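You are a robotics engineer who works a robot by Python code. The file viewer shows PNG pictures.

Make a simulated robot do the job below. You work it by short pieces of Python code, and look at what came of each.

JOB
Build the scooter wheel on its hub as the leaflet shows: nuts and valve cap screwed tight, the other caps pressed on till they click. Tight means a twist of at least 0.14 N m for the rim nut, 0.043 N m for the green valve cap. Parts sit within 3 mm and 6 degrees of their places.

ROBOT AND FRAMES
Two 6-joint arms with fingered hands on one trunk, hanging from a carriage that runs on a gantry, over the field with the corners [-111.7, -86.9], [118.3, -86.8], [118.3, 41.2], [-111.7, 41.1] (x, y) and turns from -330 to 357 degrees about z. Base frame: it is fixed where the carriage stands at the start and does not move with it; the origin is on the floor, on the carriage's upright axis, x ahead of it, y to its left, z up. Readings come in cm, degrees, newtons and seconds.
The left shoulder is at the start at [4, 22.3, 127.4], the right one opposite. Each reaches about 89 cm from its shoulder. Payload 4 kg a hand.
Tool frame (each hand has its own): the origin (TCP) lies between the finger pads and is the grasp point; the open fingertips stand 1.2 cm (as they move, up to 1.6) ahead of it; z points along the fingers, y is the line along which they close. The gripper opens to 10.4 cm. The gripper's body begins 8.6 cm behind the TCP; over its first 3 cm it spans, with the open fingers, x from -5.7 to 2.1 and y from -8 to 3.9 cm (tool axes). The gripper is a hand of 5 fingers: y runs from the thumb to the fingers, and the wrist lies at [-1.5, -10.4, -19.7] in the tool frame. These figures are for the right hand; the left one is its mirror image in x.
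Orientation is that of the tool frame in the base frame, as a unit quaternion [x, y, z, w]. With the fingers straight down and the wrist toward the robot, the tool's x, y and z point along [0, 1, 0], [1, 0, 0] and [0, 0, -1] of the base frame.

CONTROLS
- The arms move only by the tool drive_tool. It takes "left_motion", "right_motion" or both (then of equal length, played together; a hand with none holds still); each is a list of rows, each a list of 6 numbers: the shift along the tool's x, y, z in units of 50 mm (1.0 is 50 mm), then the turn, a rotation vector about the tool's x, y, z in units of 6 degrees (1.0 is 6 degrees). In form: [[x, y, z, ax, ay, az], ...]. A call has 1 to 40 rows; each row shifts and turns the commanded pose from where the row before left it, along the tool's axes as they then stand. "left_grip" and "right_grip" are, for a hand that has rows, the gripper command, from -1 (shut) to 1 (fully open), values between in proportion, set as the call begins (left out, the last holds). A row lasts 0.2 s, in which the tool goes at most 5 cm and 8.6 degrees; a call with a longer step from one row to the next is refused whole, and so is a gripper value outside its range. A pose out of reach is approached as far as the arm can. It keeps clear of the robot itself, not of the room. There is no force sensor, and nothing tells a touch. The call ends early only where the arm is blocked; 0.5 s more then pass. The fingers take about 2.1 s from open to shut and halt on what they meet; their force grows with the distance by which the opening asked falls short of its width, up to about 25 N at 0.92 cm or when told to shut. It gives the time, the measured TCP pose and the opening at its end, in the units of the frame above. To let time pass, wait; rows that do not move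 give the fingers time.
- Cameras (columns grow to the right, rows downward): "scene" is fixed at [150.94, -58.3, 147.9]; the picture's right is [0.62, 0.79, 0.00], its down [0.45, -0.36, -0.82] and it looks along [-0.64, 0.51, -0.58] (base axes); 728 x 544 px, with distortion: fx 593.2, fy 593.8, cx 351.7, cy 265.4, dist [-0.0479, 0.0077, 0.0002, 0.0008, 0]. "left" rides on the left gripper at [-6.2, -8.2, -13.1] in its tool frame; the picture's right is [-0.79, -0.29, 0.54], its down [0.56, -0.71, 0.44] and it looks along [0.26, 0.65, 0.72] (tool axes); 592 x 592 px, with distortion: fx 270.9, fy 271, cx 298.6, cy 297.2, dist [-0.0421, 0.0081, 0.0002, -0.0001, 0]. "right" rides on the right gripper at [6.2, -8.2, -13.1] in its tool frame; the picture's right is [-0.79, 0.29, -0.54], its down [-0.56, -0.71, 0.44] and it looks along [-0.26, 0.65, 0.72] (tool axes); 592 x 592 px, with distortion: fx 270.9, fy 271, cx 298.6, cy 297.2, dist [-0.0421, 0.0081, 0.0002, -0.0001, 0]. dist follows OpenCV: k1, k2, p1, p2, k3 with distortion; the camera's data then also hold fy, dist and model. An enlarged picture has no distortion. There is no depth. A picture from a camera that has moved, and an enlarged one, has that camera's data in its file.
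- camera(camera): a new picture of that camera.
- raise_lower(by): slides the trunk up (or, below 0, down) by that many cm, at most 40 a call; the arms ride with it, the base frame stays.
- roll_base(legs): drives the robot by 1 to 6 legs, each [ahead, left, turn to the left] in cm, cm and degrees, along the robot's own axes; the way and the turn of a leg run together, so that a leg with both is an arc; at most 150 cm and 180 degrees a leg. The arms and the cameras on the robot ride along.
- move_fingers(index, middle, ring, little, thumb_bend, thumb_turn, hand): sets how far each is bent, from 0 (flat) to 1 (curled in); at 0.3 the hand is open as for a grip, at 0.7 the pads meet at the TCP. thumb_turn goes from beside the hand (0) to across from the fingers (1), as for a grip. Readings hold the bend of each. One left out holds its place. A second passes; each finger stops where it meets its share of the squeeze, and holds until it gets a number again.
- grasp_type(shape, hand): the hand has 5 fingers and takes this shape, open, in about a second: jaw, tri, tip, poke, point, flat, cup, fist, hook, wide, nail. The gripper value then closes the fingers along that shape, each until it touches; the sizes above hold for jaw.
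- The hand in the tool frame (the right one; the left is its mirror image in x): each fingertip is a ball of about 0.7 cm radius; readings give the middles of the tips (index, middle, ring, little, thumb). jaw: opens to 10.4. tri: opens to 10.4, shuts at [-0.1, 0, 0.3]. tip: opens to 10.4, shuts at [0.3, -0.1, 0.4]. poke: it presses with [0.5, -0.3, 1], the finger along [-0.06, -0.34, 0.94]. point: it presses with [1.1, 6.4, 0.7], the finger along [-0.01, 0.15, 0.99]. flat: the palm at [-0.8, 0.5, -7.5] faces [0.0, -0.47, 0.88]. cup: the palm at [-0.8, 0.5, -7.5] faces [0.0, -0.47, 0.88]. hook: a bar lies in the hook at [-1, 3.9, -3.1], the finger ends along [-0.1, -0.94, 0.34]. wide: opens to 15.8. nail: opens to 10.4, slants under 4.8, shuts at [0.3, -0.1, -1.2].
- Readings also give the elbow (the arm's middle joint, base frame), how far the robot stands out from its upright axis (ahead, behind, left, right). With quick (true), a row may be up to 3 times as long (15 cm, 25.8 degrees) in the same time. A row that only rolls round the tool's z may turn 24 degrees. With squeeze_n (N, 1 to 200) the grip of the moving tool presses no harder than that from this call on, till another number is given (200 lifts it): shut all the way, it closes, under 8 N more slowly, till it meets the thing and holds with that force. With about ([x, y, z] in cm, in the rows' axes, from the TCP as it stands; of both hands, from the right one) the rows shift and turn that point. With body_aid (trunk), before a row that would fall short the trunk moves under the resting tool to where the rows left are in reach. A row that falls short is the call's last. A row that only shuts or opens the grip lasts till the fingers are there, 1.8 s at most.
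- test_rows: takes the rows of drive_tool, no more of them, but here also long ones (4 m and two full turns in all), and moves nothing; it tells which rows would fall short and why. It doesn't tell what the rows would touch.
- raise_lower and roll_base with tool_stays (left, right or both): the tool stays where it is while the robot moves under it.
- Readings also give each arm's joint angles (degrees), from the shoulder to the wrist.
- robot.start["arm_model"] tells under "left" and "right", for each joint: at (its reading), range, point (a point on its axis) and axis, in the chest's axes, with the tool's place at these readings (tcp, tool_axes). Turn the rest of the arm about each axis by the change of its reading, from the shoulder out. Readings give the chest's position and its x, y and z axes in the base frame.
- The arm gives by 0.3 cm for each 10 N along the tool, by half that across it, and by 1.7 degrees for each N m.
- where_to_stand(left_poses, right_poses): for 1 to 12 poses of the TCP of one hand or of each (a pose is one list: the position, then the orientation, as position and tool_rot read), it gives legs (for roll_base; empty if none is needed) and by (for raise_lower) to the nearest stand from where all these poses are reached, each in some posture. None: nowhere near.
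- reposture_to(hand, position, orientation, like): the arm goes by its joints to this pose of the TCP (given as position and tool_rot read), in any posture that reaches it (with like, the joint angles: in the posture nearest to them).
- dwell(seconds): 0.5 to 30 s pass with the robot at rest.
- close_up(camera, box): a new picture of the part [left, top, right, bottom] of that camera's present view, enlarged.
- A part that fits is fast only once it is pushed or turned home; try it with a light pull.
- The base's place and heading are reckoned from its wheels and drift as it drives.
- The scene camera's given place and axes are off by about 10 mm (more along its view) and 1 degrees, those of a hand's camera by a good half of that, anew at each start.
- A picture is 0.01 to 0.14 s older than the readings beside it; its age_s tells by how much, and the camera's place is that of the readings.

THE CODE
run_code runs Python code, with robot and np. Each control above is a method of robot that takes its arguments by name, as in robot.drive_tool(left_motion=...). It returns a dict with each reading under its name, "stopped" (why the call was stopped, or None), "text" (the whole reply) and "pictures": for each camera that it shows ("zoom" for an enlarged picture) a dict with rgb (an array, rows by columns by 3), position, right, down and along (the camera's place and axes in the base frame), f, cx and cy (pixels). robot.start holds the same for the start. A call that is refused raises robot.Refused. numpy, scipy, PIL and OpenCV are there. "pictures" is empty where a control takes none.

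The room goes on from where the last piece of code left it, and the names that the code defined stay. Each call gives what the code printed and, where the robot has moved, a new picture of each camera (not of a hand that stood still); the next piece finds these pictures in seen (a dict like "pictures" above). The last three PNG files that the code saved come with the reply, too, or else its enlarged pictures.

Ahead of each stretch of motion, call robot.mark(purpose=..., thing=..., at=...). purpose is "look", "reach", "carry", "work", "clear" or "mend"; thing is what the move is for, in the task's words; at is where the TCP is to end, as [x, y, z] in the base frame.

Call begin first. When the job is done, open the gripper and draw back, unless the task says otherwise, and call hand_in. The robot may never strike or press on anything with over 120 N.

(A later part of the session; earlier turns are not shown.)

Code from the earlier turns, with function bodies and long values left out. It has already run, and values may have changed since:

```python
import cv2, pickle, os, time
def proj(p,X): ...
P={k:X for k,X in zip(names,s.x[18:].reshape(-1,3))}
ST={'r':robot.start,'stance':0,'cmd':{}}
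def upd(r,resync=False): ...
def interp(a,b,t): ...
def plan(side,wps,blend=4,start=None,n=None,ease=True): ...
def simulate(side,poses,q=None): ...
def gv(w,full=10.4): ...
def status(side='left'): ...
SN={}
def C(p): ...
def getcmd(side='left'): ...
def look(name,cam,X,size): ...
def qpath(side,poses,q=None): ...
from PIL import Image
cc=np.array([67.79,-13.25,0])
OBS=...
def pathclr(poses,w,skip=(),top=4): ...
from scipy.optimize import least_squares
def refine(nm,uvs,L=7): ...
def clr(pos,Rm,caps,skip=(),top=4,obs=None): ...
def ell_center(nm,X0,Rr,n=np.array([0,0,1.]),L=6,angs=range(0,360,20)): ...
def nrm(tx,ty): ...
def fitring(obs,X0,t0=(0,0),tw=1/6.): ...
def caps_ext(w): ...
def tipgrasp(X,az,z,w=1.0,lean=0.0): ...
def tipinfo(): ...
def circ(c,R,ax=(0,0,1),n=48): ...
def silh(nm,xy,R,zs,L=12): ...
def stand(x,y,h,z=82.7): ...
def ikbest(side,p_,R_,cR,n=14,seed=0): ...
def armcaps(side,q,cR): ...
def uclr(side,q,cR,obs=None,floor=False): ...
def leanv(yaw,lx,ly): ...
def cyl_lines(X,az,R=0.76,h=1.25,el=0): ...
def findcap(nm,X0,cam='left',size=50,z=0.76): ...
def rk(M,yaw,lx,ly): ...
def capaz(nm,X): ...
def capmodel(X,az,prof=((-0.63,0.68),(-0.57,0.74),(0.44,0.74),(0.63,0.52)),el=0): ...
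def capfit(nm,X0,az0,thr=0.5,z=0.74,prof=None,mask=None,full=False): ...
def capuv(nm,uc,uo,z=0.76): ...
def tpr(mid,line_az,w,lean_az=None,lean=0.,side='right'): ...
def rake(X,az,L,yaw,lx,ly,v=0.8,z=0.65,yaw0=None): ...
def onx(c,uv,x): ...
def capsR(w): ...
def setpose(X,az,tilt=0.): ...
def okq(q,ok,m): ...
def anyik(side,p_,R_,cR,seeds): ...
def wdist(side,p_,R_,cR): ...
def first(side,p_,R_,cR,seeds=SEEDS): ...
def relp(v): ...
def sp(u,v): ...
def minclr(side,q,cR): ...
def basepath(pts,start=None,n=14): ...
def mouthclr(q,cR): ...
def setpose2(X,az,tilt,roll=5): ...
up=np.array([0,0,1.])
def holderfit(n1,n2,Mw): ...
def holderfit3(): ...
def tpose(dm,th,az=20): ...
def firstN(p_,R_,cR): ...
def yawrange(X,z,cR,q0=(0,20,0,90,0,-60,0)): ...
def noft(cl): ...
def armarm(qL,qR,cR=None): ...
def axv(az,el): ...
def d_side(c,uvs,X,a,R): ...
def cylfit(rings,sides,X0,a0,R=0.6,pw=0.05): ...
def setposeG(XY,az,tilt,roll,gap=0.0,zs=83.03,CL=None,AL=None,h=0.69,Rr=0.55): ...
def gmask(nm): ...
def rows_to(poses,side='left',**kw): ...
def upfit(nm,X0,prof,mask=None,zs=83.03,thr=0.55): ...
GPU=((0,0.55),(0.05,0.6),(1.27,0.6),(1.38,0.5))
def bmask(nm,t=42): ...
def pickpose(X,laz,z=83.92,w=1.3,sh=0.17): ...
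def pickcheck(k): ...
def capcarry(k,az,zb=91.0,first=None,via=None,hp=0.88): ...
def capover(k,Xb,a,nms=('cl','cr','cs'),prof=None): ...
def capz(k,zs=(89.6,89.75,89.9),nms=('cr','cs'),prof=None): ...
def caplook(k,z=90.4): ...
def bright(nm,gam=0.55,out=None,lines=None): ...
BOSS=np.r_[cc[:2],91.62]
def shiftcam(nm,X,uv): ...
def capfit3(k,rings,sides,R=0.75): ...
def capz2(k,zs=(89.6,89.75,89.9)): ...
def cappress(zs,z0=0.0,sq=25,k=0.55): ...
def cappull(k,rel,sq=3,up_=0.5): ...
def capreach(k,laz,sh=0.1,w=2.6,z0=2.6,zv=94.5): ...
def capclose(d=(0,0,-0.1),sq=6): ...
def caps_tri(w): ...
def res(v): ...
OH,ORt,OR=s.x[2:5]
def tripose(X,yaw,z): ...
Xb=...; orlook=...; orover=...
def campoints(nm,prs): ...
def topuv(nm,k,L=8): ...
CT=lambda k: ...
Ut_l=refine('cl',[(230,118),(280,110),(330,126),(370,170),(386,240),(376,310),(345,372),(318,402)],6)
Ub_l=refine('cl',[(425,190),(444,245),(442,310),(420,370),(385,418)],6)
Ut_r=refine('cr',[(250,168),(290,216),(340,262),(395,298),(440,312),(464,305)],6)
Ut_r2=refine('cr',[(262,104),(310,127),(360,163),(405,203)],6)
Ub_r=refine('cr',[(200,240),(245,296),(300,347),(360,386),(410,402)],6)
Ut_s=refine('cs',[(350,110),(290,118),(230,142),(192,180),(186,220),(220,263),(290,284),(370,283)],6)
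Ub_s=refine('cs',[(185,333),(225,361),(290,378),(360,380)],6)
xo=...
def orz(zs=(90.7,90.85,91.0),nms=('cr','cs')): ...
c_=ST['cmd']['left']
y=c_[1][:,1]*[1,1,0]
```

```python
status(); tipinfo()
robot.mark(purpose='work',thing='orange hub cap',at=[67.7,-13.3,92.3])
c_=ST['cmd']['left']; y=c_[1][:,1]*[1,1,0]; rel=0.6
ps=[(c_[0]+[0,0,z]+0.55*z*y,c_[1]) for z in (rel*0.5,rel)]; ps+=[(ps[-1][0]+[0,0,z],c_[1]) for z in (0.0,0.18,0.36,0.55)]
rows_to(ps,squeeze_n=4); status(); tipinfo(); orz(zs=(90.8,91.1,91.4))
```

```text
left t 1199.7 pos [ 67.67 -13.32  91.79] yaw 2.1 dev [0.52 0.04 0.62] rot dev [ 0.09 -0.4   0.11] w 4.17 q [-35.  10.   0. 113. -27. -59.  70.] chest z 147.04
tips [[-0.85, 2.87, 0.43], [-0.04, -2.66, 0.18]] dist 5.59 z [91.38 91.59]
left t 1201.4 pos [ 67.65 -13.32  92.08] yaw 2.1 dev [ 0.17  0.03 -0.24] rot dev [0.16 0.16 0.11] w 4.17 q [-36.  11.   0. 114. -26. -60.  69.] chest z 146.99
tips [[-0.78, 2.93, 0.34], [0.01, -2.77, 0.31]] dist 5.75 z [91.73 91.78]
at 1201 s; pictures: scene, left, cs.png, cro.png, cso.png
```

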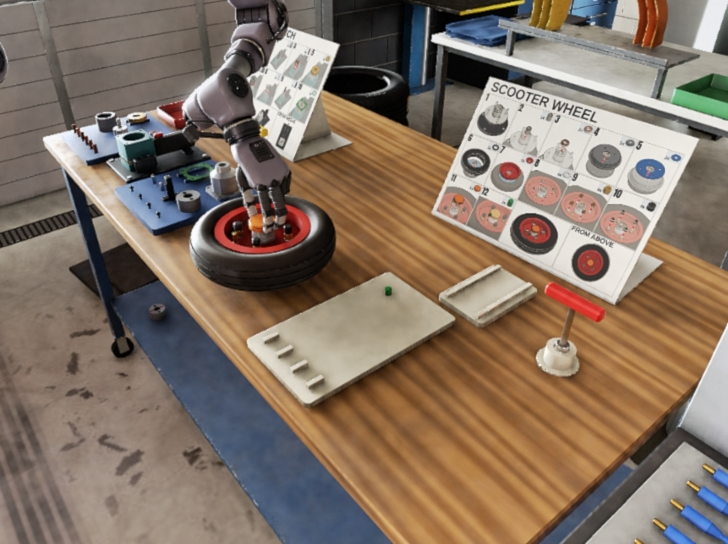

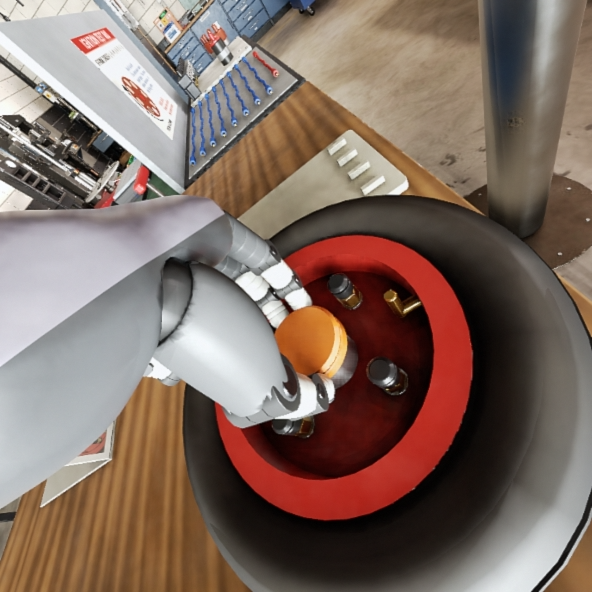

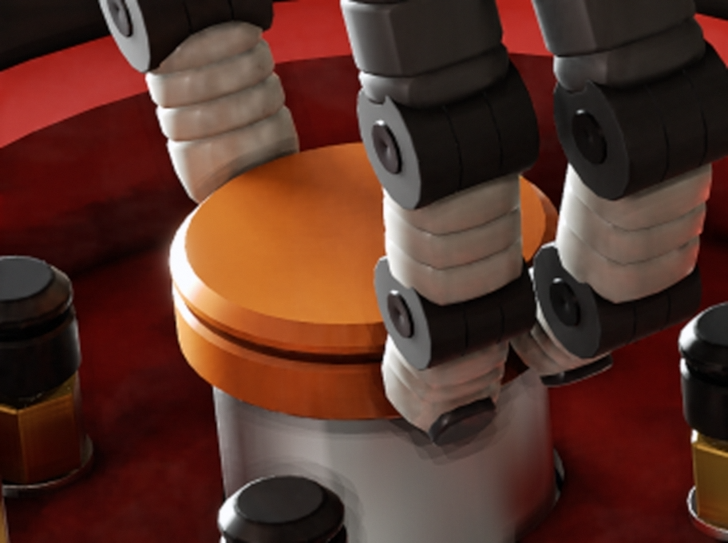

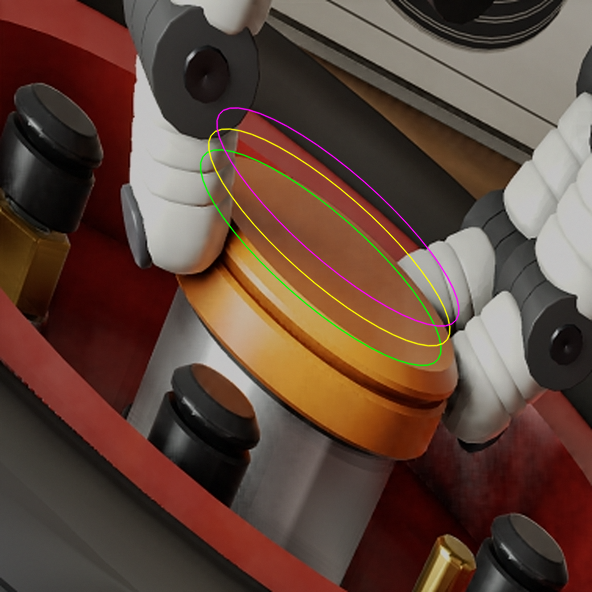

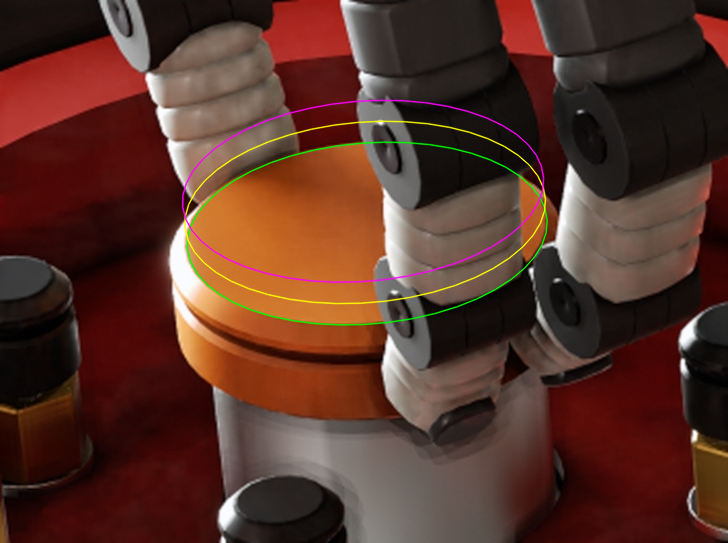

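```python
r=robot.close_up(camera='scene',box=[432,175,522,245]); Image.fromarray(r['pictures']['zoom']['rgb']).save('lf.png')
look('vr','right',np.array(P['valve'])-[0,0,0.6],30); look('vl','left',np.array(P['valve'])-[0,0,0.6],60)
print({k:np.round(v,2) for k,v in P.items() if np.size(v)<=3})
print(OBS if not isinstance(OBS,dict) else {k:v for k,v in OBS.items()})
```

```text
{'stud_a': array([ 64.56, -16.47,  90.57]), 'stud_b': array([ 64.56, -10.01,  90.58]), 'stud_c': array([ 71.03, -10.01,  90.56]), 'stud_d': array([ 71.01, -16.5 ,  90.55]), 'boss': array([ 67.77, -13.27,  91.62]), 'spacer_top': array([ 79.88, -19.84,  84.54]), 'green_top': array([ 79.18, -15.68,  83.36]), 'cap1_top': array([ 72.15, -23.15,  83.22]), 'cap2_top': array([73.85, -2.73, 83.24]), 'wash1': array([78.87, -1.8 , 82.18]), 'wash2': array([83.07, -2.45, 82.18]), 'wash3': array([ 94.45, -15.38,  83.15]), 'wash4': array([ 94.07, -19.25,  83.15]), 'nut1': array([88.06, -3.89, 84.2 ]), 'nut2': array([ 84.32, -17.51,  84.18]), 'nut3': array([ 90.71, -14.39,  84.19]), 'nut4': array([100.82,   1.61,  84.18]), 'cap4': array([96.42,  2.66, 84.35]), 'valve': array([ 67.79, -18.89,  91.46]), 'bluec': array([99.79, 12.21, 84.08]), 'redc': array([80.45, 11.29, 82.31]), 'g1': array([49.18, 18.92, 84.57]), 'g2': array([55.55, 20.16, 84.57]), 'g3': array([56.79, 13.78, 84.57]), 'g4': array([50.42, 12.54, 84.57]), 'r1': array([76.82, 14.17, 82.34]), 'r2': array([83.26, 14.94, 82.34]), 'r4': array([77.58,  7.73, 82.34]), 'b1': array([96.47, 15.5 , 84.06]), 'b2': array([102.99,  15.55,  84.06]), 'b3': array([103.03,   9.  ,  84.06]), 'b4': array([96.45,  9.02, 84.06]), 'bolt1': array([67.82, -6.85, 83.35]), 'bolt2': array([ 67.79, -19.63,  83.34]), 'bolt3': array([ 74.15, -13.24,  83.34]), 'cap3': array([ 93.24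, -18.09,  84.35]), 'spacer2': array([ 72.75, -26.06,  84.52]), 'bear': array([ 70.1 , -10.24,  83.87]), 'r3': array([84.1 ,  8.5 , 82.34]), 'cap2': array([93.93, -3.31, 84.35]), 'cap1': array([ 87.44, -10.26,  84.35]), 'green': array([89.32, -1.88, 84.41])}
{'boss': ('c', array([ 67.79, -13.25,   0.  ]), 2, 82, 91.62), 'table': ('b', (-28, -30.0, 70), (128, 45, 82.05)), 'tray': ('b', (84.25, -27.6, 82), (101.3, 2.4, 83.05)), 'studa': ('c', array([ 64.57, -16.48]), 0.4, 87, 90.57), 'studb': ('c', array([ 64.57, -10.02]), 0.4, 87, 90.57), 'studc': ('c', array([ 71.03, -10.01]), 0.4, 87, 90.57), 'studd': ('c', array([ 71.03, -16.5 ]), 0.4, 87, 90.57), 'kit': ('b', (10, -27, 82), (44.5, 2, 92)), 'leaf1': ('b', (71, 25, 82), (117, 43, 109)), 'leaf2': ('b', (-5, 14, 82), (34, 32, 109)), 'yel': ('b', (26, 3, 82), (38, 9, 95.5)), 'T': ('b', (112.5, 7.2, 82), (122, 9.2, 94.7)), 'tyre': ('t', array([ 67.79, -13.25]), 10.45, 87.9, 2.75, 3.3, 2.0), 'rlip': ('t', array([ 67.79, -13.25]), 7.8, 89.45, 0.8, 1.29, 0.02), 'web': ('c', array([ 67.79, -13.25]), 7.0, 85, 88.33), 'valve': ('c', array([ 67.79, -18.89]), 0.38, 89.2, 91.46), 'green': ('c', array([89.32, -1.88]), 0.62, 83, 84.42), 'tray2': ('b', (95.2, 4.6, 82), (104.4, 20, 83.6)), 'valveh': ('b', (67.45, -20.4, 89.0), (68.15, -18.6, 89.8)), 'rib87': ('b', (86.58, -25.45, 83), (87.42, -22.6, 83.8)), 'rib91': ('b', (90.58, -25.45, 83), (91.42, -22.6, 83.8)), 'rib95': ('b', (94.58, -25.45, 83), (95.42, -22.6, 83.8)), 'rib99': ('b', (98.58, -25.45, 83), (99.42, -22.6, 83.8)), 'nuta': ('c', array([ 64.56, -16.47]), 0.75, 88.4, 89.6), 'nutc': ('c', array([ 71.03, -10.01]), 0.75, 88.4, 89.6), 'nutb': ('c', array([ 64.56, -10.01]), 0.75, 88.4, 89.6), 'nutd': ('c', array([ 71.01, -16.5 ]), 0.75, 88.4, 89.6), 'capa': ('c', array([ 64.56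, -16.47]), 0.76, 89.6, 91.07), 'capc': ('c', array([ 71.03, -10.01]), 0.76, 89.6, 91.07), 'capd': ('c', array([ 71.01, -16.5 ]), 0.76, 89.6, 91.07), 'capb': ('c', array([ 64.56, -10.01]), 0.76, 89.6, 91.07)}
at 1201 s; pictures: lf.png, vr.png, vl.png
```

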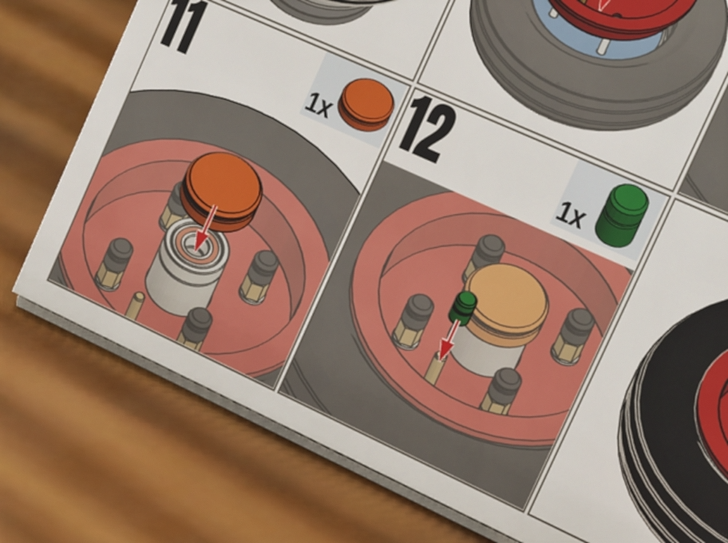

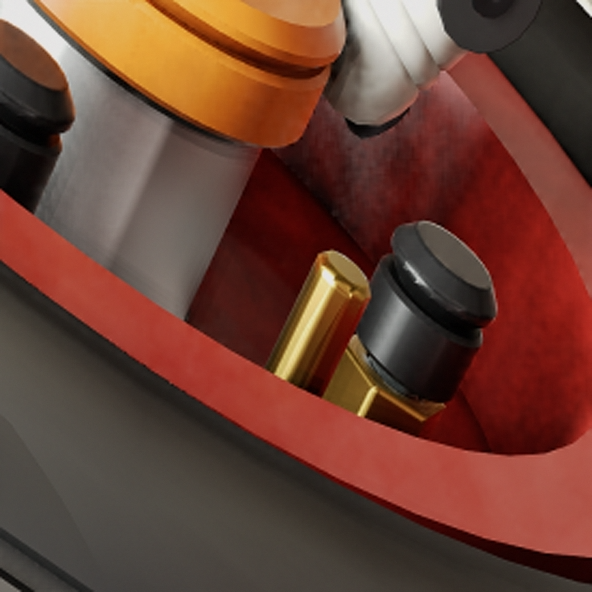

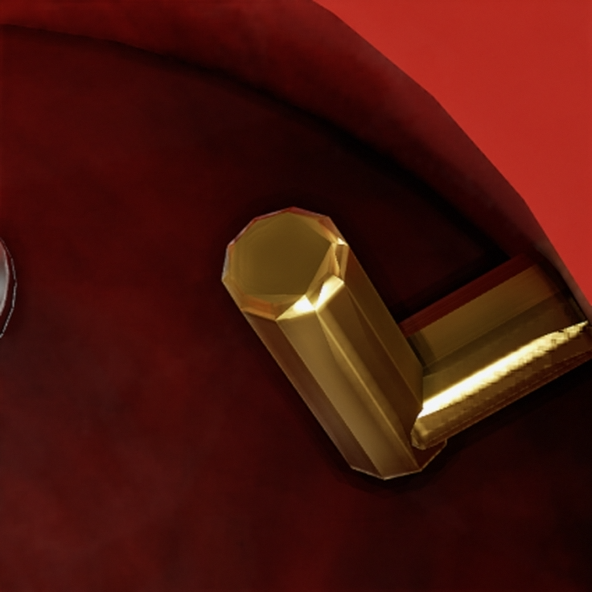

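```python
import types
fs=[k for k,v in globals().items() if isinstance(v,types.FunctionType)]
print(fs)
OBS['orange']=('c',cc[:2].copy(),2.4,90.8,92.1)
for w in (1.2,2.2):
    print('w',w)
    for az in range(-180,61,20):
        p_,R_=tipgrasp(P['valve'],az,91.65,1.2)
        print(az,clr(p_,R_,caps_ext(w),skip=('valve',),top=3))
```

```text
['zoom', 'least_squares', 'ray', 'proj', 'tri', 'onz', 'corr', 'C', 'res', 'circ3', 'rz', 'axd', 'g', 'fk', 'ik', 'Rz', 'Rdown', 'ikw', 'yawrange', 'pose', 'upd', 'wts', 'summ', 'rod', 'logR', 'expR', 'interp', 'dense', 'plan', 'torows', 'chest', 'simulate', 'gv', 'yaw_of', 'status', 'run', 'go', 'grip', 'snap', 'add', 'camfull', 'bundle', 'show', 'tipsw', 'addtip', 'tp', 'test', 'short', 'camR', 'toolraw', 'toolfull', 'TL', 'tipsat', 'getcmd', 'boxat', 'look', 'ring', 'd_circ', 'd_sil', 'fitbody', 'body_lines', 'intool', 'handcaps', 'sdcyl', 'clear', 'allik', 'qpath', 'jposes', 'pathcost', 'pinchframe', 'loc', 'edgefit', 'seal', 'at', 'autoloc', 'bearfit', 'rock', 'lever', 'dv', 'mv', 'quadpts', 'armclear', 'ggrasp', 'cRof', 'solve', 'discR', 'discpts', 'fitdisc', 'inhand', 'tool_for', 'fitboth', 'sp', 'moveobj', 'tcp_for', 'about', 'wr', 'pinch_pose', 'caps_ext', 'sdbox', 'clr', 'p7', 'tipgeo', 'chk', 'F', 'pinch', 'letgo', 'pathclr', 'simst', 'jpath', 'ikc', 'minimize', 'mkcaps', 'minclr', 'optpath', 'bright', 'campose', 'blob', 'crop', 'leg_to', 'scan', 'best_ik', 'marg', 'W2C', 'endof', 'pin', 'dline', 'tyre_tool', 'tyre_path', 'fittyre', 'showtyre', 'tyR', 'tyre_tool2', 'tyre_sil', 'prof', 'sil_res', 'fit_sil', 'run2', 'plan2', 'go2', 'resync', 'legs_via', 'hands_for', 'both_rigid', 'refine', 'fit_dr', 'armclr', 'rim_hands', 'testq', 'j2lim', 'rim_hand', 'evalrim', 'relp', 'tips_rim', 'rimR', 'showrim', 'fitrim', 'edges', 'ringpts',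 'sdtor', 'jcurve', 'fixends', 'retime', 'jplan', 'ell_center', 'nailcaps', 'pathclr2', 'nrm', 'fitring', 'onplane', 'wlook', 'wpred', 'locstuds', '_ce', 'nailpick', 'carryplan', 'hexfit', 'tipgrasp', 'tipinfo', 'nutverts', 'fitnut', 'shownut', 'fixcam', 'level_pose', 'reach_nut', 'nutpick', 'nutcarry', 'seat_nut', 'redmask', 'bar_res', 'boxlines', 'yawspan', 'fitbar', 'circ', 'sockR', 'sock', 'sockview', 'sv', 'hexlines', 'sv2', 'silh', 'stroke', 'strokeps', 'toolcam', 'showtool', 'ztop', 'engage', 'drive', 'hover', 'wiggle', 'hp', 'ease', 'backps', 'turnps', 'regrip', 'turn', 'twist', 'until_snug', 'nutaz', 'hopps', 'sockfit', 'seat', 'sweep', 'seat2', 'first', 'cycles', 'tighten', 'hop2', 'silh1', 'va', 'hop3', 'liftoff', 'lean', 'stand', 'ikat', 'ikbest', 'armcaps', 'uclr', 'leanv', 'cyl_lines', 'findcap', 'rk', 'capaz', 'capmodel', 'capfit', 'capuv', 'rake', 'tpr', 'onx', 'capsR', 'setpose', 'okq', 'anyik', 'wdist', 'basepath', 'mouthclr', 'setpose2', 'holderfit', 'holderfit3', 'tpose', 'firstN', 'noft', 'armarm', 'axv', 'd_side', 'cylfit', 'setposeG', 'gmask', 'rows_to', 'upfit', 'bmask', 'pickpose', 'pickcheck', 'capcarry', 'caplook', 'capover', 'capz', 'capreach', 'capclose', 'shiftcam', 'capfit3', 'capz2', 'cappress', 'cappull', 'caps_tri', 'tripose', 'orlook', 'orover', 'campoints', 'topuv', 'CT', 'orz']
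w 1.2
-180 [(0.67, 'rlip', 'idx'), (1.31, 'valveh', 'th'), (1.59, 'capd', 'th')]
-160 [(0.42, 'rlip', 'idx'), (1.28, 'valveh', 'th'), (1.32, 'capd', 'th')]
-140 [(0.33, 'rlip', 'idx'), (1.07, 'tyre', 'idx'), (1.27, 'valveh', 'th')]
-120 [(0.33, 'rlip', 'idx'), (0.88, 'orange', 'th'), (0.9, 'tyre', 'idx')]
-100 [(0.33, 'rlip', 'idx'), (0.67, 'orange', 'th'), (0.84, 'tyre', 'idx')]
-80 [(0.33, 'rlip', 'idx'), (0.76, 'orange', 'th'), (0.89, 'tyre', 'idx')]
-60 [(0.33, 'rlip', 'idx'), (1.05, 'tyre', 'idx'), (1.12, 'orange', 'th')]
-40 [(0.4, 'rlip', 'idx'), (1.27, 'valveh', 'th'), (1.29, 'capa', 'th')]
-20 [(0.64, 'rlip', 'idx'), (1.29, 'valveh', 'th'), (1.41, 'capa', 'th')]
0 [(0.79, 'rlip', 'th'), (1.32, 'capd', 'idx'), (1.32, 'valveh', 'th')]
20 [(0.51, 'rlip', 'th'), (1.03, 'capd', 'idx'), (1.28, 'valveh', 'th')]
40 [(0.32, 'rlip', 'th'), (1.06, 'capd', 'idx'), (1.13, 'orange', 'idx')]
60 [(0.23, 'rlip', 'th'), (0.57, 'orange', 'idx'), (1.12, 'tyre', 'th')]
w 2.2
-180 [(0.6, 'rlip', 'idx'), (1.25, 'capd', 'th'), (1.53, 'valveh', 'th')]
-160 [(0.36, 'rlip', 'idx'), (0.91, 'capd', 'th'), (1.15, 'tyre', 'idx')]
-140 [(0.35, 'rlip', 'idx'), (0.81, 'tyre', 'idx'), (0.9, 'capd', 'th')]
-120 [(0.35, 'rlip', 'idx'), (0.53, 'orange', 'th'), (0.61, 'tyre', 'idx')]
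-100 [(0.28, 'orange', 'th'), (0.35, 'rlip', 'idx'), (0.53, 'tyre', 'idx')]
-80 [(0.35, 'rlip', 'idx'), (0.42, 'orange', 'th'), (0.57, 'tyre', 'idx')]
-60 [(0.35, 'rlip', 'idx'), (0.72, 'tyre', 'idx'), (0.9, 'orange', 'th')]
-40 [(0.35, 'rlip', 'idx'), (0.88, 'capa', 'th'), (1.01, 'tyre', 'idx')]
-20 [(0.48, 'rlip', 'idx'), (1.09, 'capa', 'th'), (1.44, 'tyre', 'idx')]
0 [(0.59, 'rlip', 'th'), (1.12, 'capd', 'idx'), (1.54, 'valveh', 'th')]
20 [(0.28, 'rlip', 'th'), (0.69, 'capd', 'idx'), (1.25, 'tyre', 'th')]
40 [(0.16, 'rlip', 'th'), (0.69, 'capd', 'idx'), (0.94, 'tyre', 'th')]
60 [(0.16, 'rlip', 'th'), (0.38, 'orange', 'idx'), (0.74, 'tyre', 'th')]
at 1201 s; pictures: none, as the robot has not moved
```

```python
c_=ST['cmd']['left']
g_=pickpose(P['green'],20,sh=0.1)
mid=(np.r_[c_[0][:2]*0.72+g_[0][:2]*0.28,97.5],interp(c_,g_,0.3)[1])
P1=plan('left',[(c_[0]+[0,0,2.5],c_[1],1.3,8.3),(mid[0],mid[1],2.8,8.3)],blend=2.0)
P2=plan('left',[(np.r_[g_[0][:2]*0.85+c_[0][:2]*0.15,93.5],interp(c_,g_,0.85)[1],3.2,8.3),(g_[0]+[0,0,4.5],g_[1],3.0,8.3),(g_[0]+[0,0,1.5],g_[1],1.8),(g_[0],g_[1],0.8)],blend=3.0,start=mid)
print(len(P1),len(P2),simulate('left',P1+P2),pathclr(P2,2.4,top=5),pathclr([mid],10.4))
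hv=tipgrasp(P['valve'],20,92.8,1.2)
P3=plan('left',[(g_[0]+[0,0,2.5],g_[1],1.2),(np.r_[g_[0][:2]*0.8+hv[0][:2]*0.2,94.5],g_[1],2.6),(hv[0]+[0,0,2],hv[1],2.6),(hv[0],hv[1],0.7)],blend=2.5,start=g_)
qs=qpath('left',P1+P2+P3); q=qs[-1][0]; print(q.round(), all(o for _,o in qs))
S1=[tipgrasp(P['valve'],a,91.7,1.2) for a in np.arange(20,-190,-8)]
for a,(qq,ok) in zip(np.arange(20,-190,-8),qpath('left',S1,q)): print(a,qq.round().astype(int),ok)
S2=[tipgrasp(P['valve'],a,91.7,1.2) for a in np.arange(20,70,8)]
for a,(qq,ok) in zip(np.arange(20,70,8),qpath('left',S2,q)): print(a,qq.round().astype(int),ok)
print([j['range'] for j in robot.start['arm_model']['left']['joints']] if 'joints' in robot.start['arm_model']['left'] else robot.start['arm_model']['left'])
```

```text
6 11 {'ok': True, 'margin': np.float64(24.0), 'jump': np.float64(8.6), 'elbow_z': 117, 'q': array([-10.,  31.,   0.,  66., -12., -55.,  98.])} [(0.12, 'tray', 'th'), (0.53, 'green', 'th'), (1.12, 'table', 'th'), (3.09, 'tyre', 'th'), (4.38, 'rlip', 'th')] [(4.23, 'orange', 'th'), (4.71, 'boss', 'th'), (5.38, 'tyre', 'idx'), (5.79, 'capb', 'th')]
[-19.  -4.   0. 105. -44. -82.  88.] True
20 [-19  -4   0 103 -44 -81  90] True
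12 [-21  -3   0 105 -43 -75  84] True
4 [-24  -2   0 107 -41 -70  78] True
-4 [-26   0   0 108 -38 -65  72] True
-12 [-28   2   0 110 -34 -60  66] True
-20 [-30   4   0 111 -30 -56  60] True
-28 [-32   7   0 112 -25 -51  53] True
-36 [-33  10   0 113 -19 -48  46] True
-44 [-34  13   0 114 -12 -45  38] True
-52 [-35  17   0 115  -4 -42  30] True
-60 [-36  21   0 115   4 -40  21] True
-68 [-36  25   0 116  13 -38  12] True
-76 [-36  29   0 116  23 -37   2] True
-84 [-36  33   0 116  33 -37  -8] True
-92 [-35  37   0 115  44 -38 -19] True
-100 [-34  40   0 114  54 -40 -30] True
-108 [-32  42   0 113  63 -43 -41] True
-116 [-29  44   0 111  70 -48 -51] True
-124 [-26  44   0 109  75 -54 -60] True
-132 [-23  44   0 107  78 -61 -68] True
-140 [-20  42   0 105  79 -68 -75] True
-148 [-16  41   0 103  79 -76 -82] True
-156 [-13  39   0 101  78 -84 -88] True
-164 [-10  36   0  99  75 -91 -94] True
-172 [  -7   34    0   97   72  -98 -100] True
-180 [  -4   31    0   96   69 -105 -107] True
-188 [  -2   28    0   94   64 -111 -113] True
20 [-19  -4   0 103 -44 -81  90] True
28 [-16  -5   0 101 -44 -87  96] True
36 [-14  -5   0  99 -44 -92 101] True
44 [-11  -5   0  97 -43 -98 107] True
52 [  -9   -4    0   95  -40 -103  114] True
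60 [  -6   -3    0   93  -37 -108  120] True
68 [  -4   -2    0   91  -33 -113  127] True
{'at': [39.31, -9.39, 0.0, 103.39, -9.71, -105.52, -2.23], 'range': [[-66.0, 170.0], [-23.0, 147.0], [0.0, 0.0], [2.0, 144.0], [-164.0, 164.0], [-115.0, 115.0], [-172.0, 172.0]], 'point': [[4.0, 15.24, 0.0], [4.0, 22.3, 0.0], [10.45, 20.61, -7.88], [27.85, 16.68, -24.35], [36.24, 16.58, -18.32], [48.82, 23.62, -1.81], [52.13, 23.62, -6.2]], 'axis': [[0.0, -1.0, 0.0], [0.7738, 0.0, 0.6335], [0.0, 0.0, 0.0], [-0.1034, -0.9866, 0.1262], [-0.608, -0.0378, -0.793], [0.0309, -0.9992, 0.0239], [-0.6018, 0.0005, 0.7986]], 'slides': [False, False, False, False, False, False, False], 'tcp': [59.26, 22.11, -21.53], 'tool_axes': [[0.0002, 1.0, -0.0005], [1.0, -0.0002, 0.0], [0.0, -0.0005, -1.0]]}
at 1201 s; pictures: none, as the robot has not moved
```

```python
robot.mark(purpose='clear',thing='orange hub cap',at=[float(v) for v in mid[0].round(1)])
r=robot.drive_tool(left_motion=[[0]*6],left_grip=gv(5.8),squeeze_n=20); upd(r); status(); tipinfo()
rows_to(P1); status()
r=robot.grasp_type(shape='tip',hand='left'); upd(r); status(); tipinfo()
print(getcmd('left')[0]-ST['cmd']['left'][0])
orz(zs=(90.8,),nms=('cr','cs'))
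```

```text
left t 1202.9 pos [ 67.4  -13.26  92.11] yaw 2.1 dev [-0.08  0.09 -0.21] rot dev [0.08 0.24 0.11] w 5.78 q [-36.  10.   0. 114. -26. -61.  69.] chest z 147.0
tips [[-0.96, 3.54, 0.44], [-0.07, -3.65, 0.26]] dist 7.25 z [91.65 91.87]
left t 1204.7 pos [ 73.74 -10.05  97.44] yaw 11.9 dev [ 0.15 -0.02 -0.06] rot dev [0.1  0.22 0.12] w 5.78 q [-35.  28.   0. 120. -15. -74.  84.] chest z 147.0
left t 1205.6 pos [ 73.74 -10.05  97.44] yaw 11.9 dev [ 0.15 -0.02 -0.06] rot dev [0.03 0.13 0.05] w 9.82 q [-35.  28.   0. 120. -15. -74.  84.] chest z 147.0
tips [[-1.08, 5.63, 0.34], [-0.03, -5.92, 0.21]] dist 11.60 z [97.17 97.15]
[ 0.08 -0.08 -0.04]
at 1206 s; pictures: scene, left, cs.png, cro.png, cso.png
```

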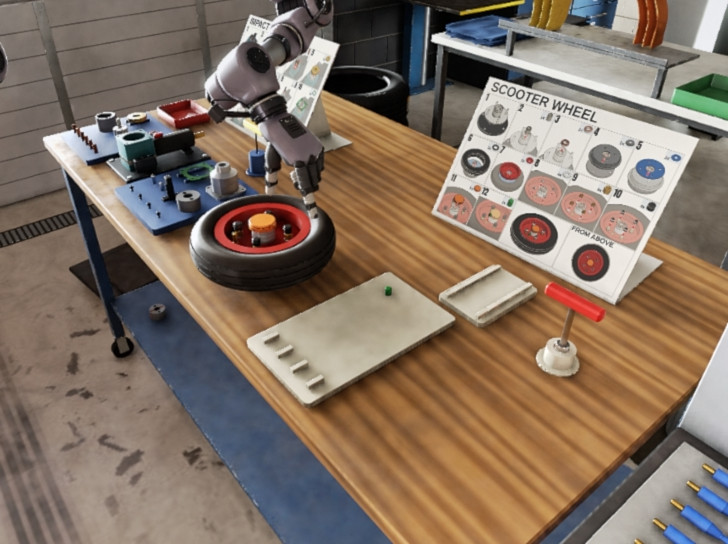

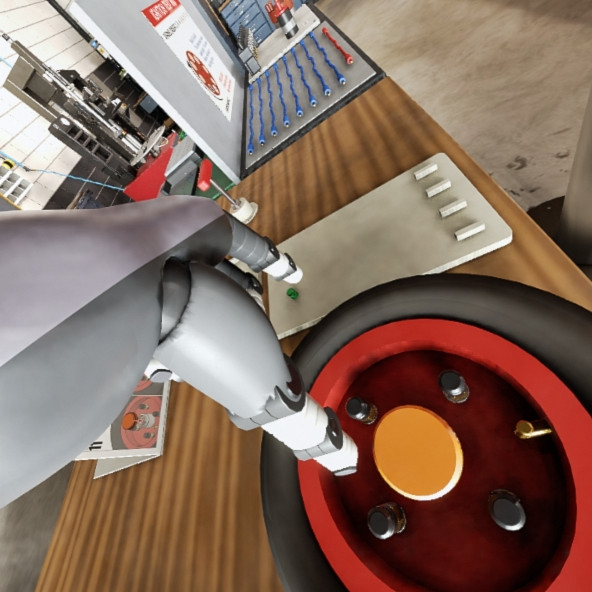

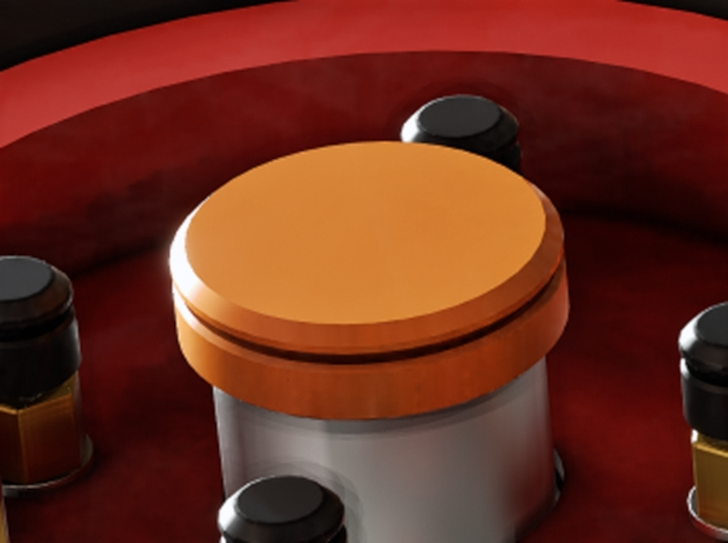

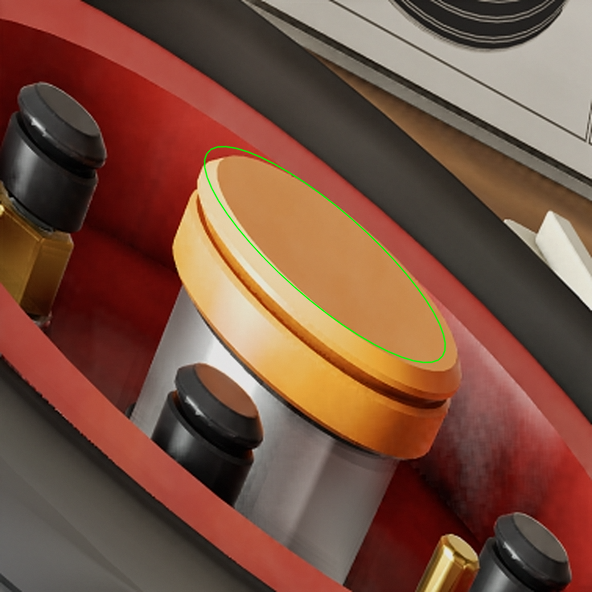

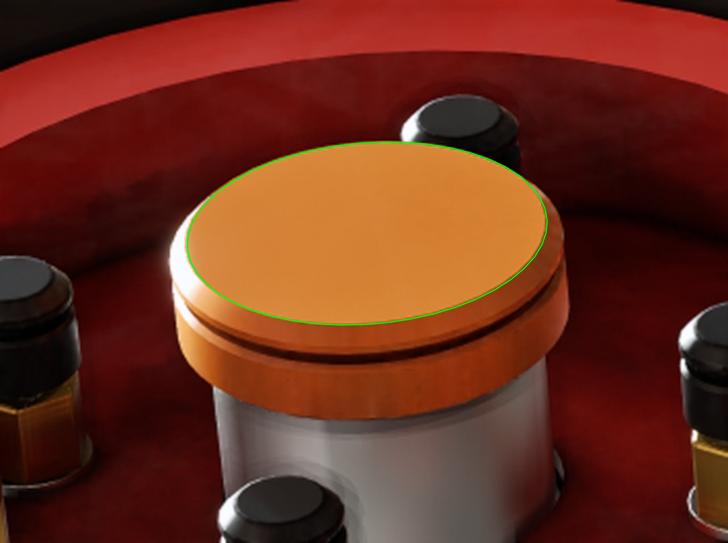

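```python
def lz(nm,box):
    r=robot.close_up(camera='scene',box=box); SN[nm]=r['pictures']['zoom']; Image.fromarray(SN[nm]['rgb']).save(nm+'.png')
lz('l12',[466,196,514,240]); lz('lfin',[508,210,562,258]); lz('l11',[436,182,484,226])
```

```text
at 1206 s; pictures: l12.png, lfin.png, l11.png
```

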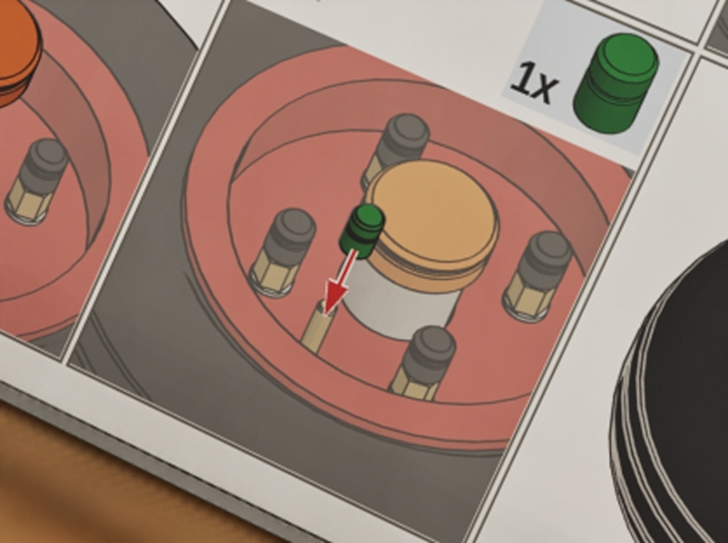

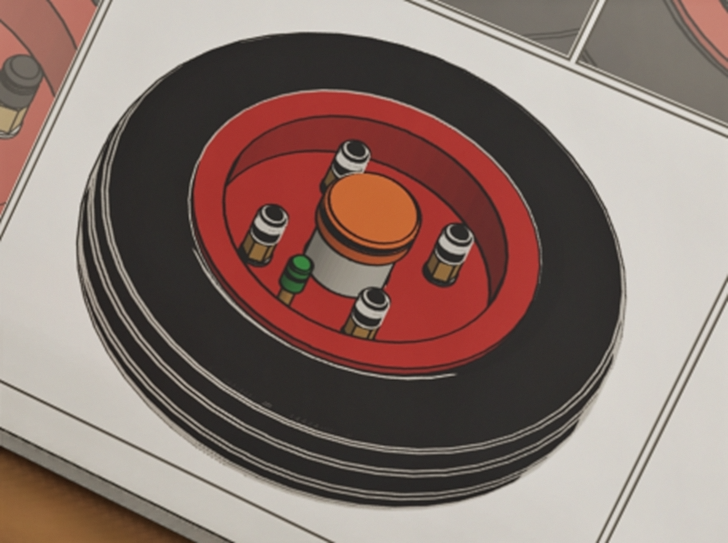

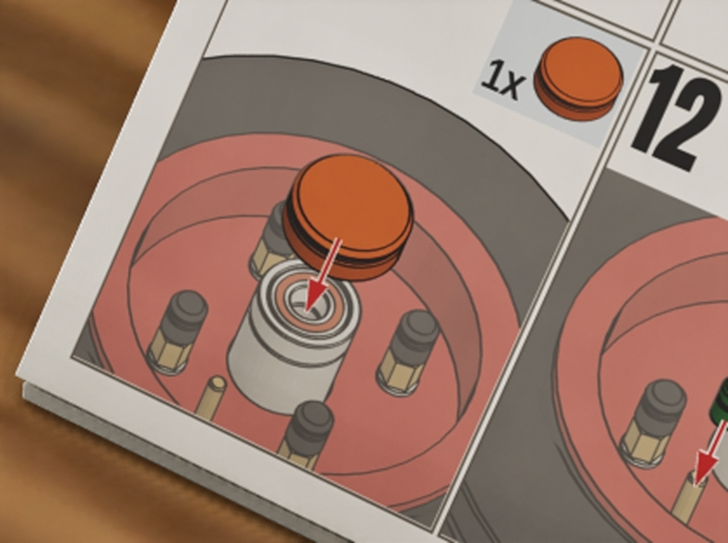

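```python
lz('l12b',[478,202,507,229]); lz('lfinb',[520,218,546,242])
look('ob','right',np.r_[cc[:2],90.8],30)
```

```text
at 1206 s; pictures: l12b.png, lfinb.png, ob.png
```

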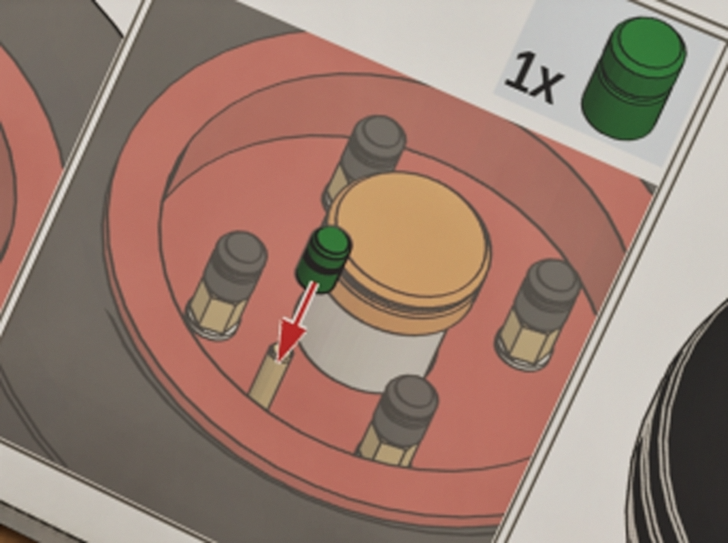

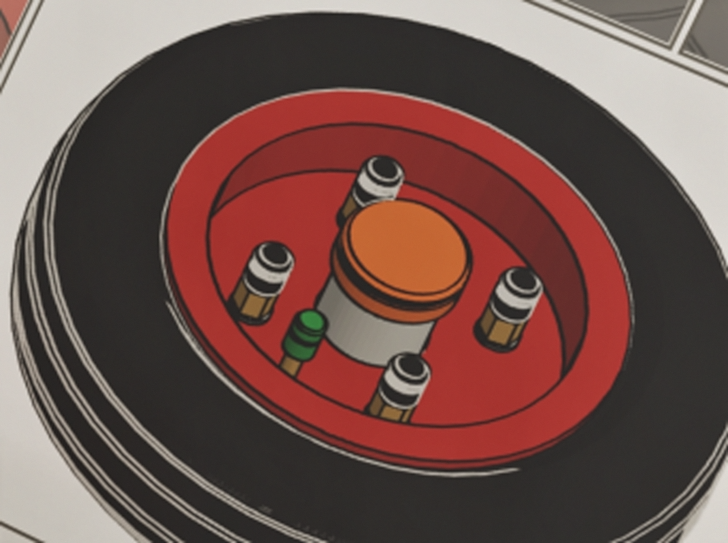

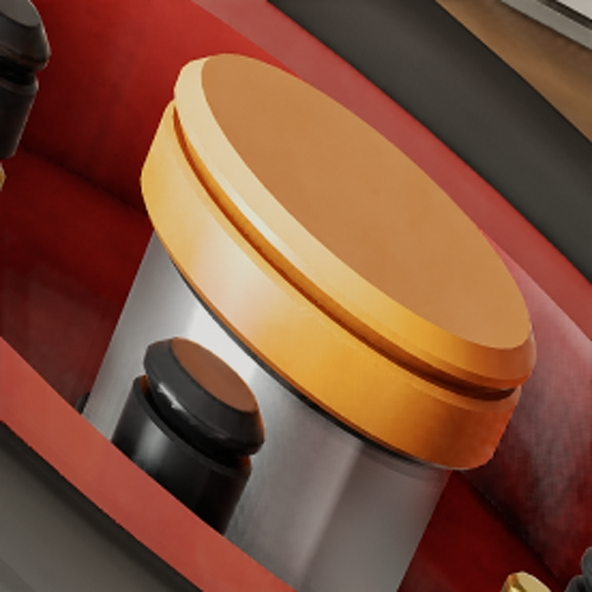

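```python
def pp(M,X):
    X=np.atleast_2d(X)-np.r_[cc[:2],90.5]; h=np.c_[X,np.ones(len(X))]@np.r_[M,1.0].reshape(3,4).T; return h[:,:2]/h[:,2:]
def dcurve(M,L,U):
    l=pp(M,L); out=[]
    for u in np.array(U,float):
        a,b=l[:-1],l[1:]; t=np.clip(((u-a)*(b-a)).sum(1)/((b-a)**2).sum(1),0,1); out.append(np.linalg.norm(a+t[:,None]*(b-a)-u,axis=1).min())
    return np.array(out)
def leaf_fit(nm,pts,curves):
    X=np.array([p[0] for p in pts])-np.r_[cc[:2],90.5]; U=np.array([p[1] for p in pts],float)
    A=np.linalg.lstsq(np.c_[X,np.ones(len(X))],U,rcond=None)[0].T; M0=np.r_[A.ravel(),0,0,0]
    f=lambda M:np.r_[(pp(M,np.array([p[0] for p in pts]))-U).ravel(),np.concatenate([dcurve(M,L,u) for L,u in curves])*0.6,M[8:]*100]
    s=least_squares(f,M0,loss='soft_l1',f_scale=2,x_scale=np.r_[np.ones(8)*10,0.01,0.01,0.01]); print(s.fun.round(1)); return s.x
def leaf_show(nm,M,Ls):
    im=SN[nm]['rgb'].copy()
    for L,col in Ls: cv2.polylines(im,[np.round(pp(M,L)*16).astype(np.int32)],False,col,1,cv2.LINE_AA,4)
    Image.fromarray(im).save(nm+'o.png')
B=lambda k:np.r_[P[k][:2],88.45]
hc=lambda z,R_:circ(np.r_[cc[:2],z],R_,up,120)
M12=leaf_fit('l12b',[(CT('stud_b'),(380,130)),(CT('stud_a'),(241,246)),(CT('stud_c'),(553,274)),(CT('stud_d'),(412,390)),(B('stud_a'),(213,322)),(B('stud_c'),(523,352))],
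   [(hc(90.74,7),[(160,225),(230,105),(300,77),(370,73),(190,330),(250,398),(330,448),(430,470),(520,457)]),(hc(88.33,7),[(180,180),(240,148),(320,135)])])
leaf_show('l12b',M12,[(hc(90.74,7),(0,255,0)),(hc(88.33,7),(0,255,0)),(hc(92.09,ORt),(0,0,255)),(hc(90.81,2.4),(0,0,255)),(circ(P['valve'],0.3,up),(0,255,255))]+[(circ(CT('stud_'+k),0.54,up),(0,255,0)) for k in 'abcd'])
MF=leaf_fit('lfinb',[(CT('stud_b'),(383,168)),(CT('stud_a'),(274,254)),(CT('stud_c'),(522,280)),(CT('stud_d'),(411,366)),(B('stud_a'),(251,312)),(B('stud_c'),(496,339))],
   [(hc(90.74,7),[(207,235),(260,152),(350,123),(450,143),(540,205),(588,300),(560,383),(450,426),(330,402),(240,330)]),(hc(88.33,7),[(240,190),(320,170)])])
leaf_show('lfinb',MF,[(hc(90.74,7),(0,255,0)),(hc(88.33,7),(0,255,0)),(hc(92.09,ORt),(0,0,255)),(hc(90.81,2.4),(0,0,255))]+[(circ(CT('stud_'+k),0.54,up),(0,255,0)) for k in 'abcd'])
for z in (91.6,91.8,92.0,92.2): print(z,pp(MF,np.r_[P['valve'][:2],z]).round(1),pp(MF,np.r_[cc[:2],z]).round(1),pp(M12,np.r_[cc[:2],z]).round(1))
```

```text
[-0.   0.7  3.1  0.6 -0.8  0.1 -0.5  0.  -1.5 -0.7  0.7 -0.8  0.5  1.6  1.3  0.9  0.1  0.2  0.9  0.   1.4  1.3  0.7  1.4 -0.2 -0.2  0.6]
[-0.1  0.2  1.3  0.7 -0.1  0.1 -0.5  0.4 -1.7 -0.8  1.  -0.9  0.   3.3  0.7  0.3  0.1  0.8  0.   1.1  0.6  0.7  2.3  2.1 -0.2 -0.2  0.3]
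91.6 [[307.8 330.3]] [[401.9 255.7]] [[401.9 245.1]]
91.8 [[309.8 326. ]] [[403.8 251.4]] [[404.2 239.4]]
92.0 [[311.7 321.7]] [[405.8 247.1]] [[406.5 233.8]]
92.2 [[313.7 317.4]] [[407.7 242.8]] [[408.7 228.2]]
at 1206 s; pictures: l12bo.png, lfinbo.png
```

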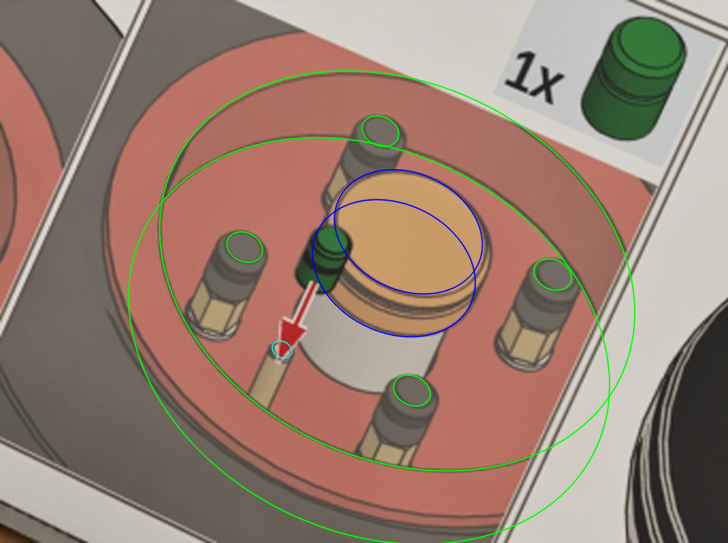

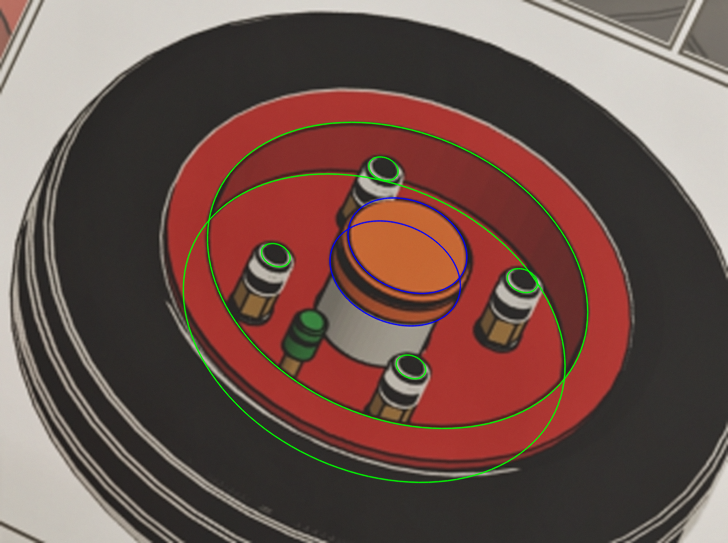

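```python
look('gs','scene',np.r_[P['green'][:2],83.7],20); xy=upfit('gs',np.r_[P['green'][:2],83.7],GPU,mask=gmask('gs'))
g_=pickpose(P['green'],20,z=83.97,sh=0.15); c_=ST['cmd']['left']
P2=plan('left',[(np.r_[g_[0][:2]*0.8+c_[0][:2]*0.2,94.0],interp(c_,g_,0.8)[1],2.6,8.3),(g_[0]+[0,0,4.5],g_[1],2.4,8.3),(g_[0]+[0,0,1.5],g_[1],1.5),(g_[0],g_[1],0.7)],blend=3.0)
print(len(P2),simulate('left',P2),pathclr(P2,2.4,top=4),pathclr(P2[:7],8,top=3))
robot.mark(purpose='reach',thing='green valve cap',at=[float(v) for v in g_[0].round(1)])
rows_to(P2,left_grip=gv(2.4),squeeze_n=20); status(); tipinfo(); pickcheck('green')
```

```text
gs [89.32 -1.88] res 1.1
14 {'ok': True, 'margin': np.float64(25.6), 'jump': np.float64(6.5), 'elbow_z': 117, 'q': array([-10.,  31.,   0.,  66., -12., -55.,  98.])} [(0.17, 'tray', 'th'), (0.58, 'green', 'th'), (1.17, 'table', 'th'), (3.35, 'tyre', 'th')] [(2.58, 'tyre', 'th'), (3.75, 'rlip', 'th'), (4.05, 'orange', 'th')]
left t 1208.7 pos [89.41 -1.43 84.33] yaw 34.3 dev [ 0.17  0.08 -0.06] rot dev [ 0.28  0.32 -0.38] w 2.39 q [-10.  31.   0.  66. -12. -54.  97.] chest z 147.0
tips [[-0.71, 1.91, 0.4], [0.02, -2.04, 0.29]] dist 4.02 z [84.02 83.95]
tips [[91.4  -0.93 84.02]
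 [87.73 -2.56 83.95]]
at 1209 s; pictures: scene, left, pl.png, ps.png, pr.png
```

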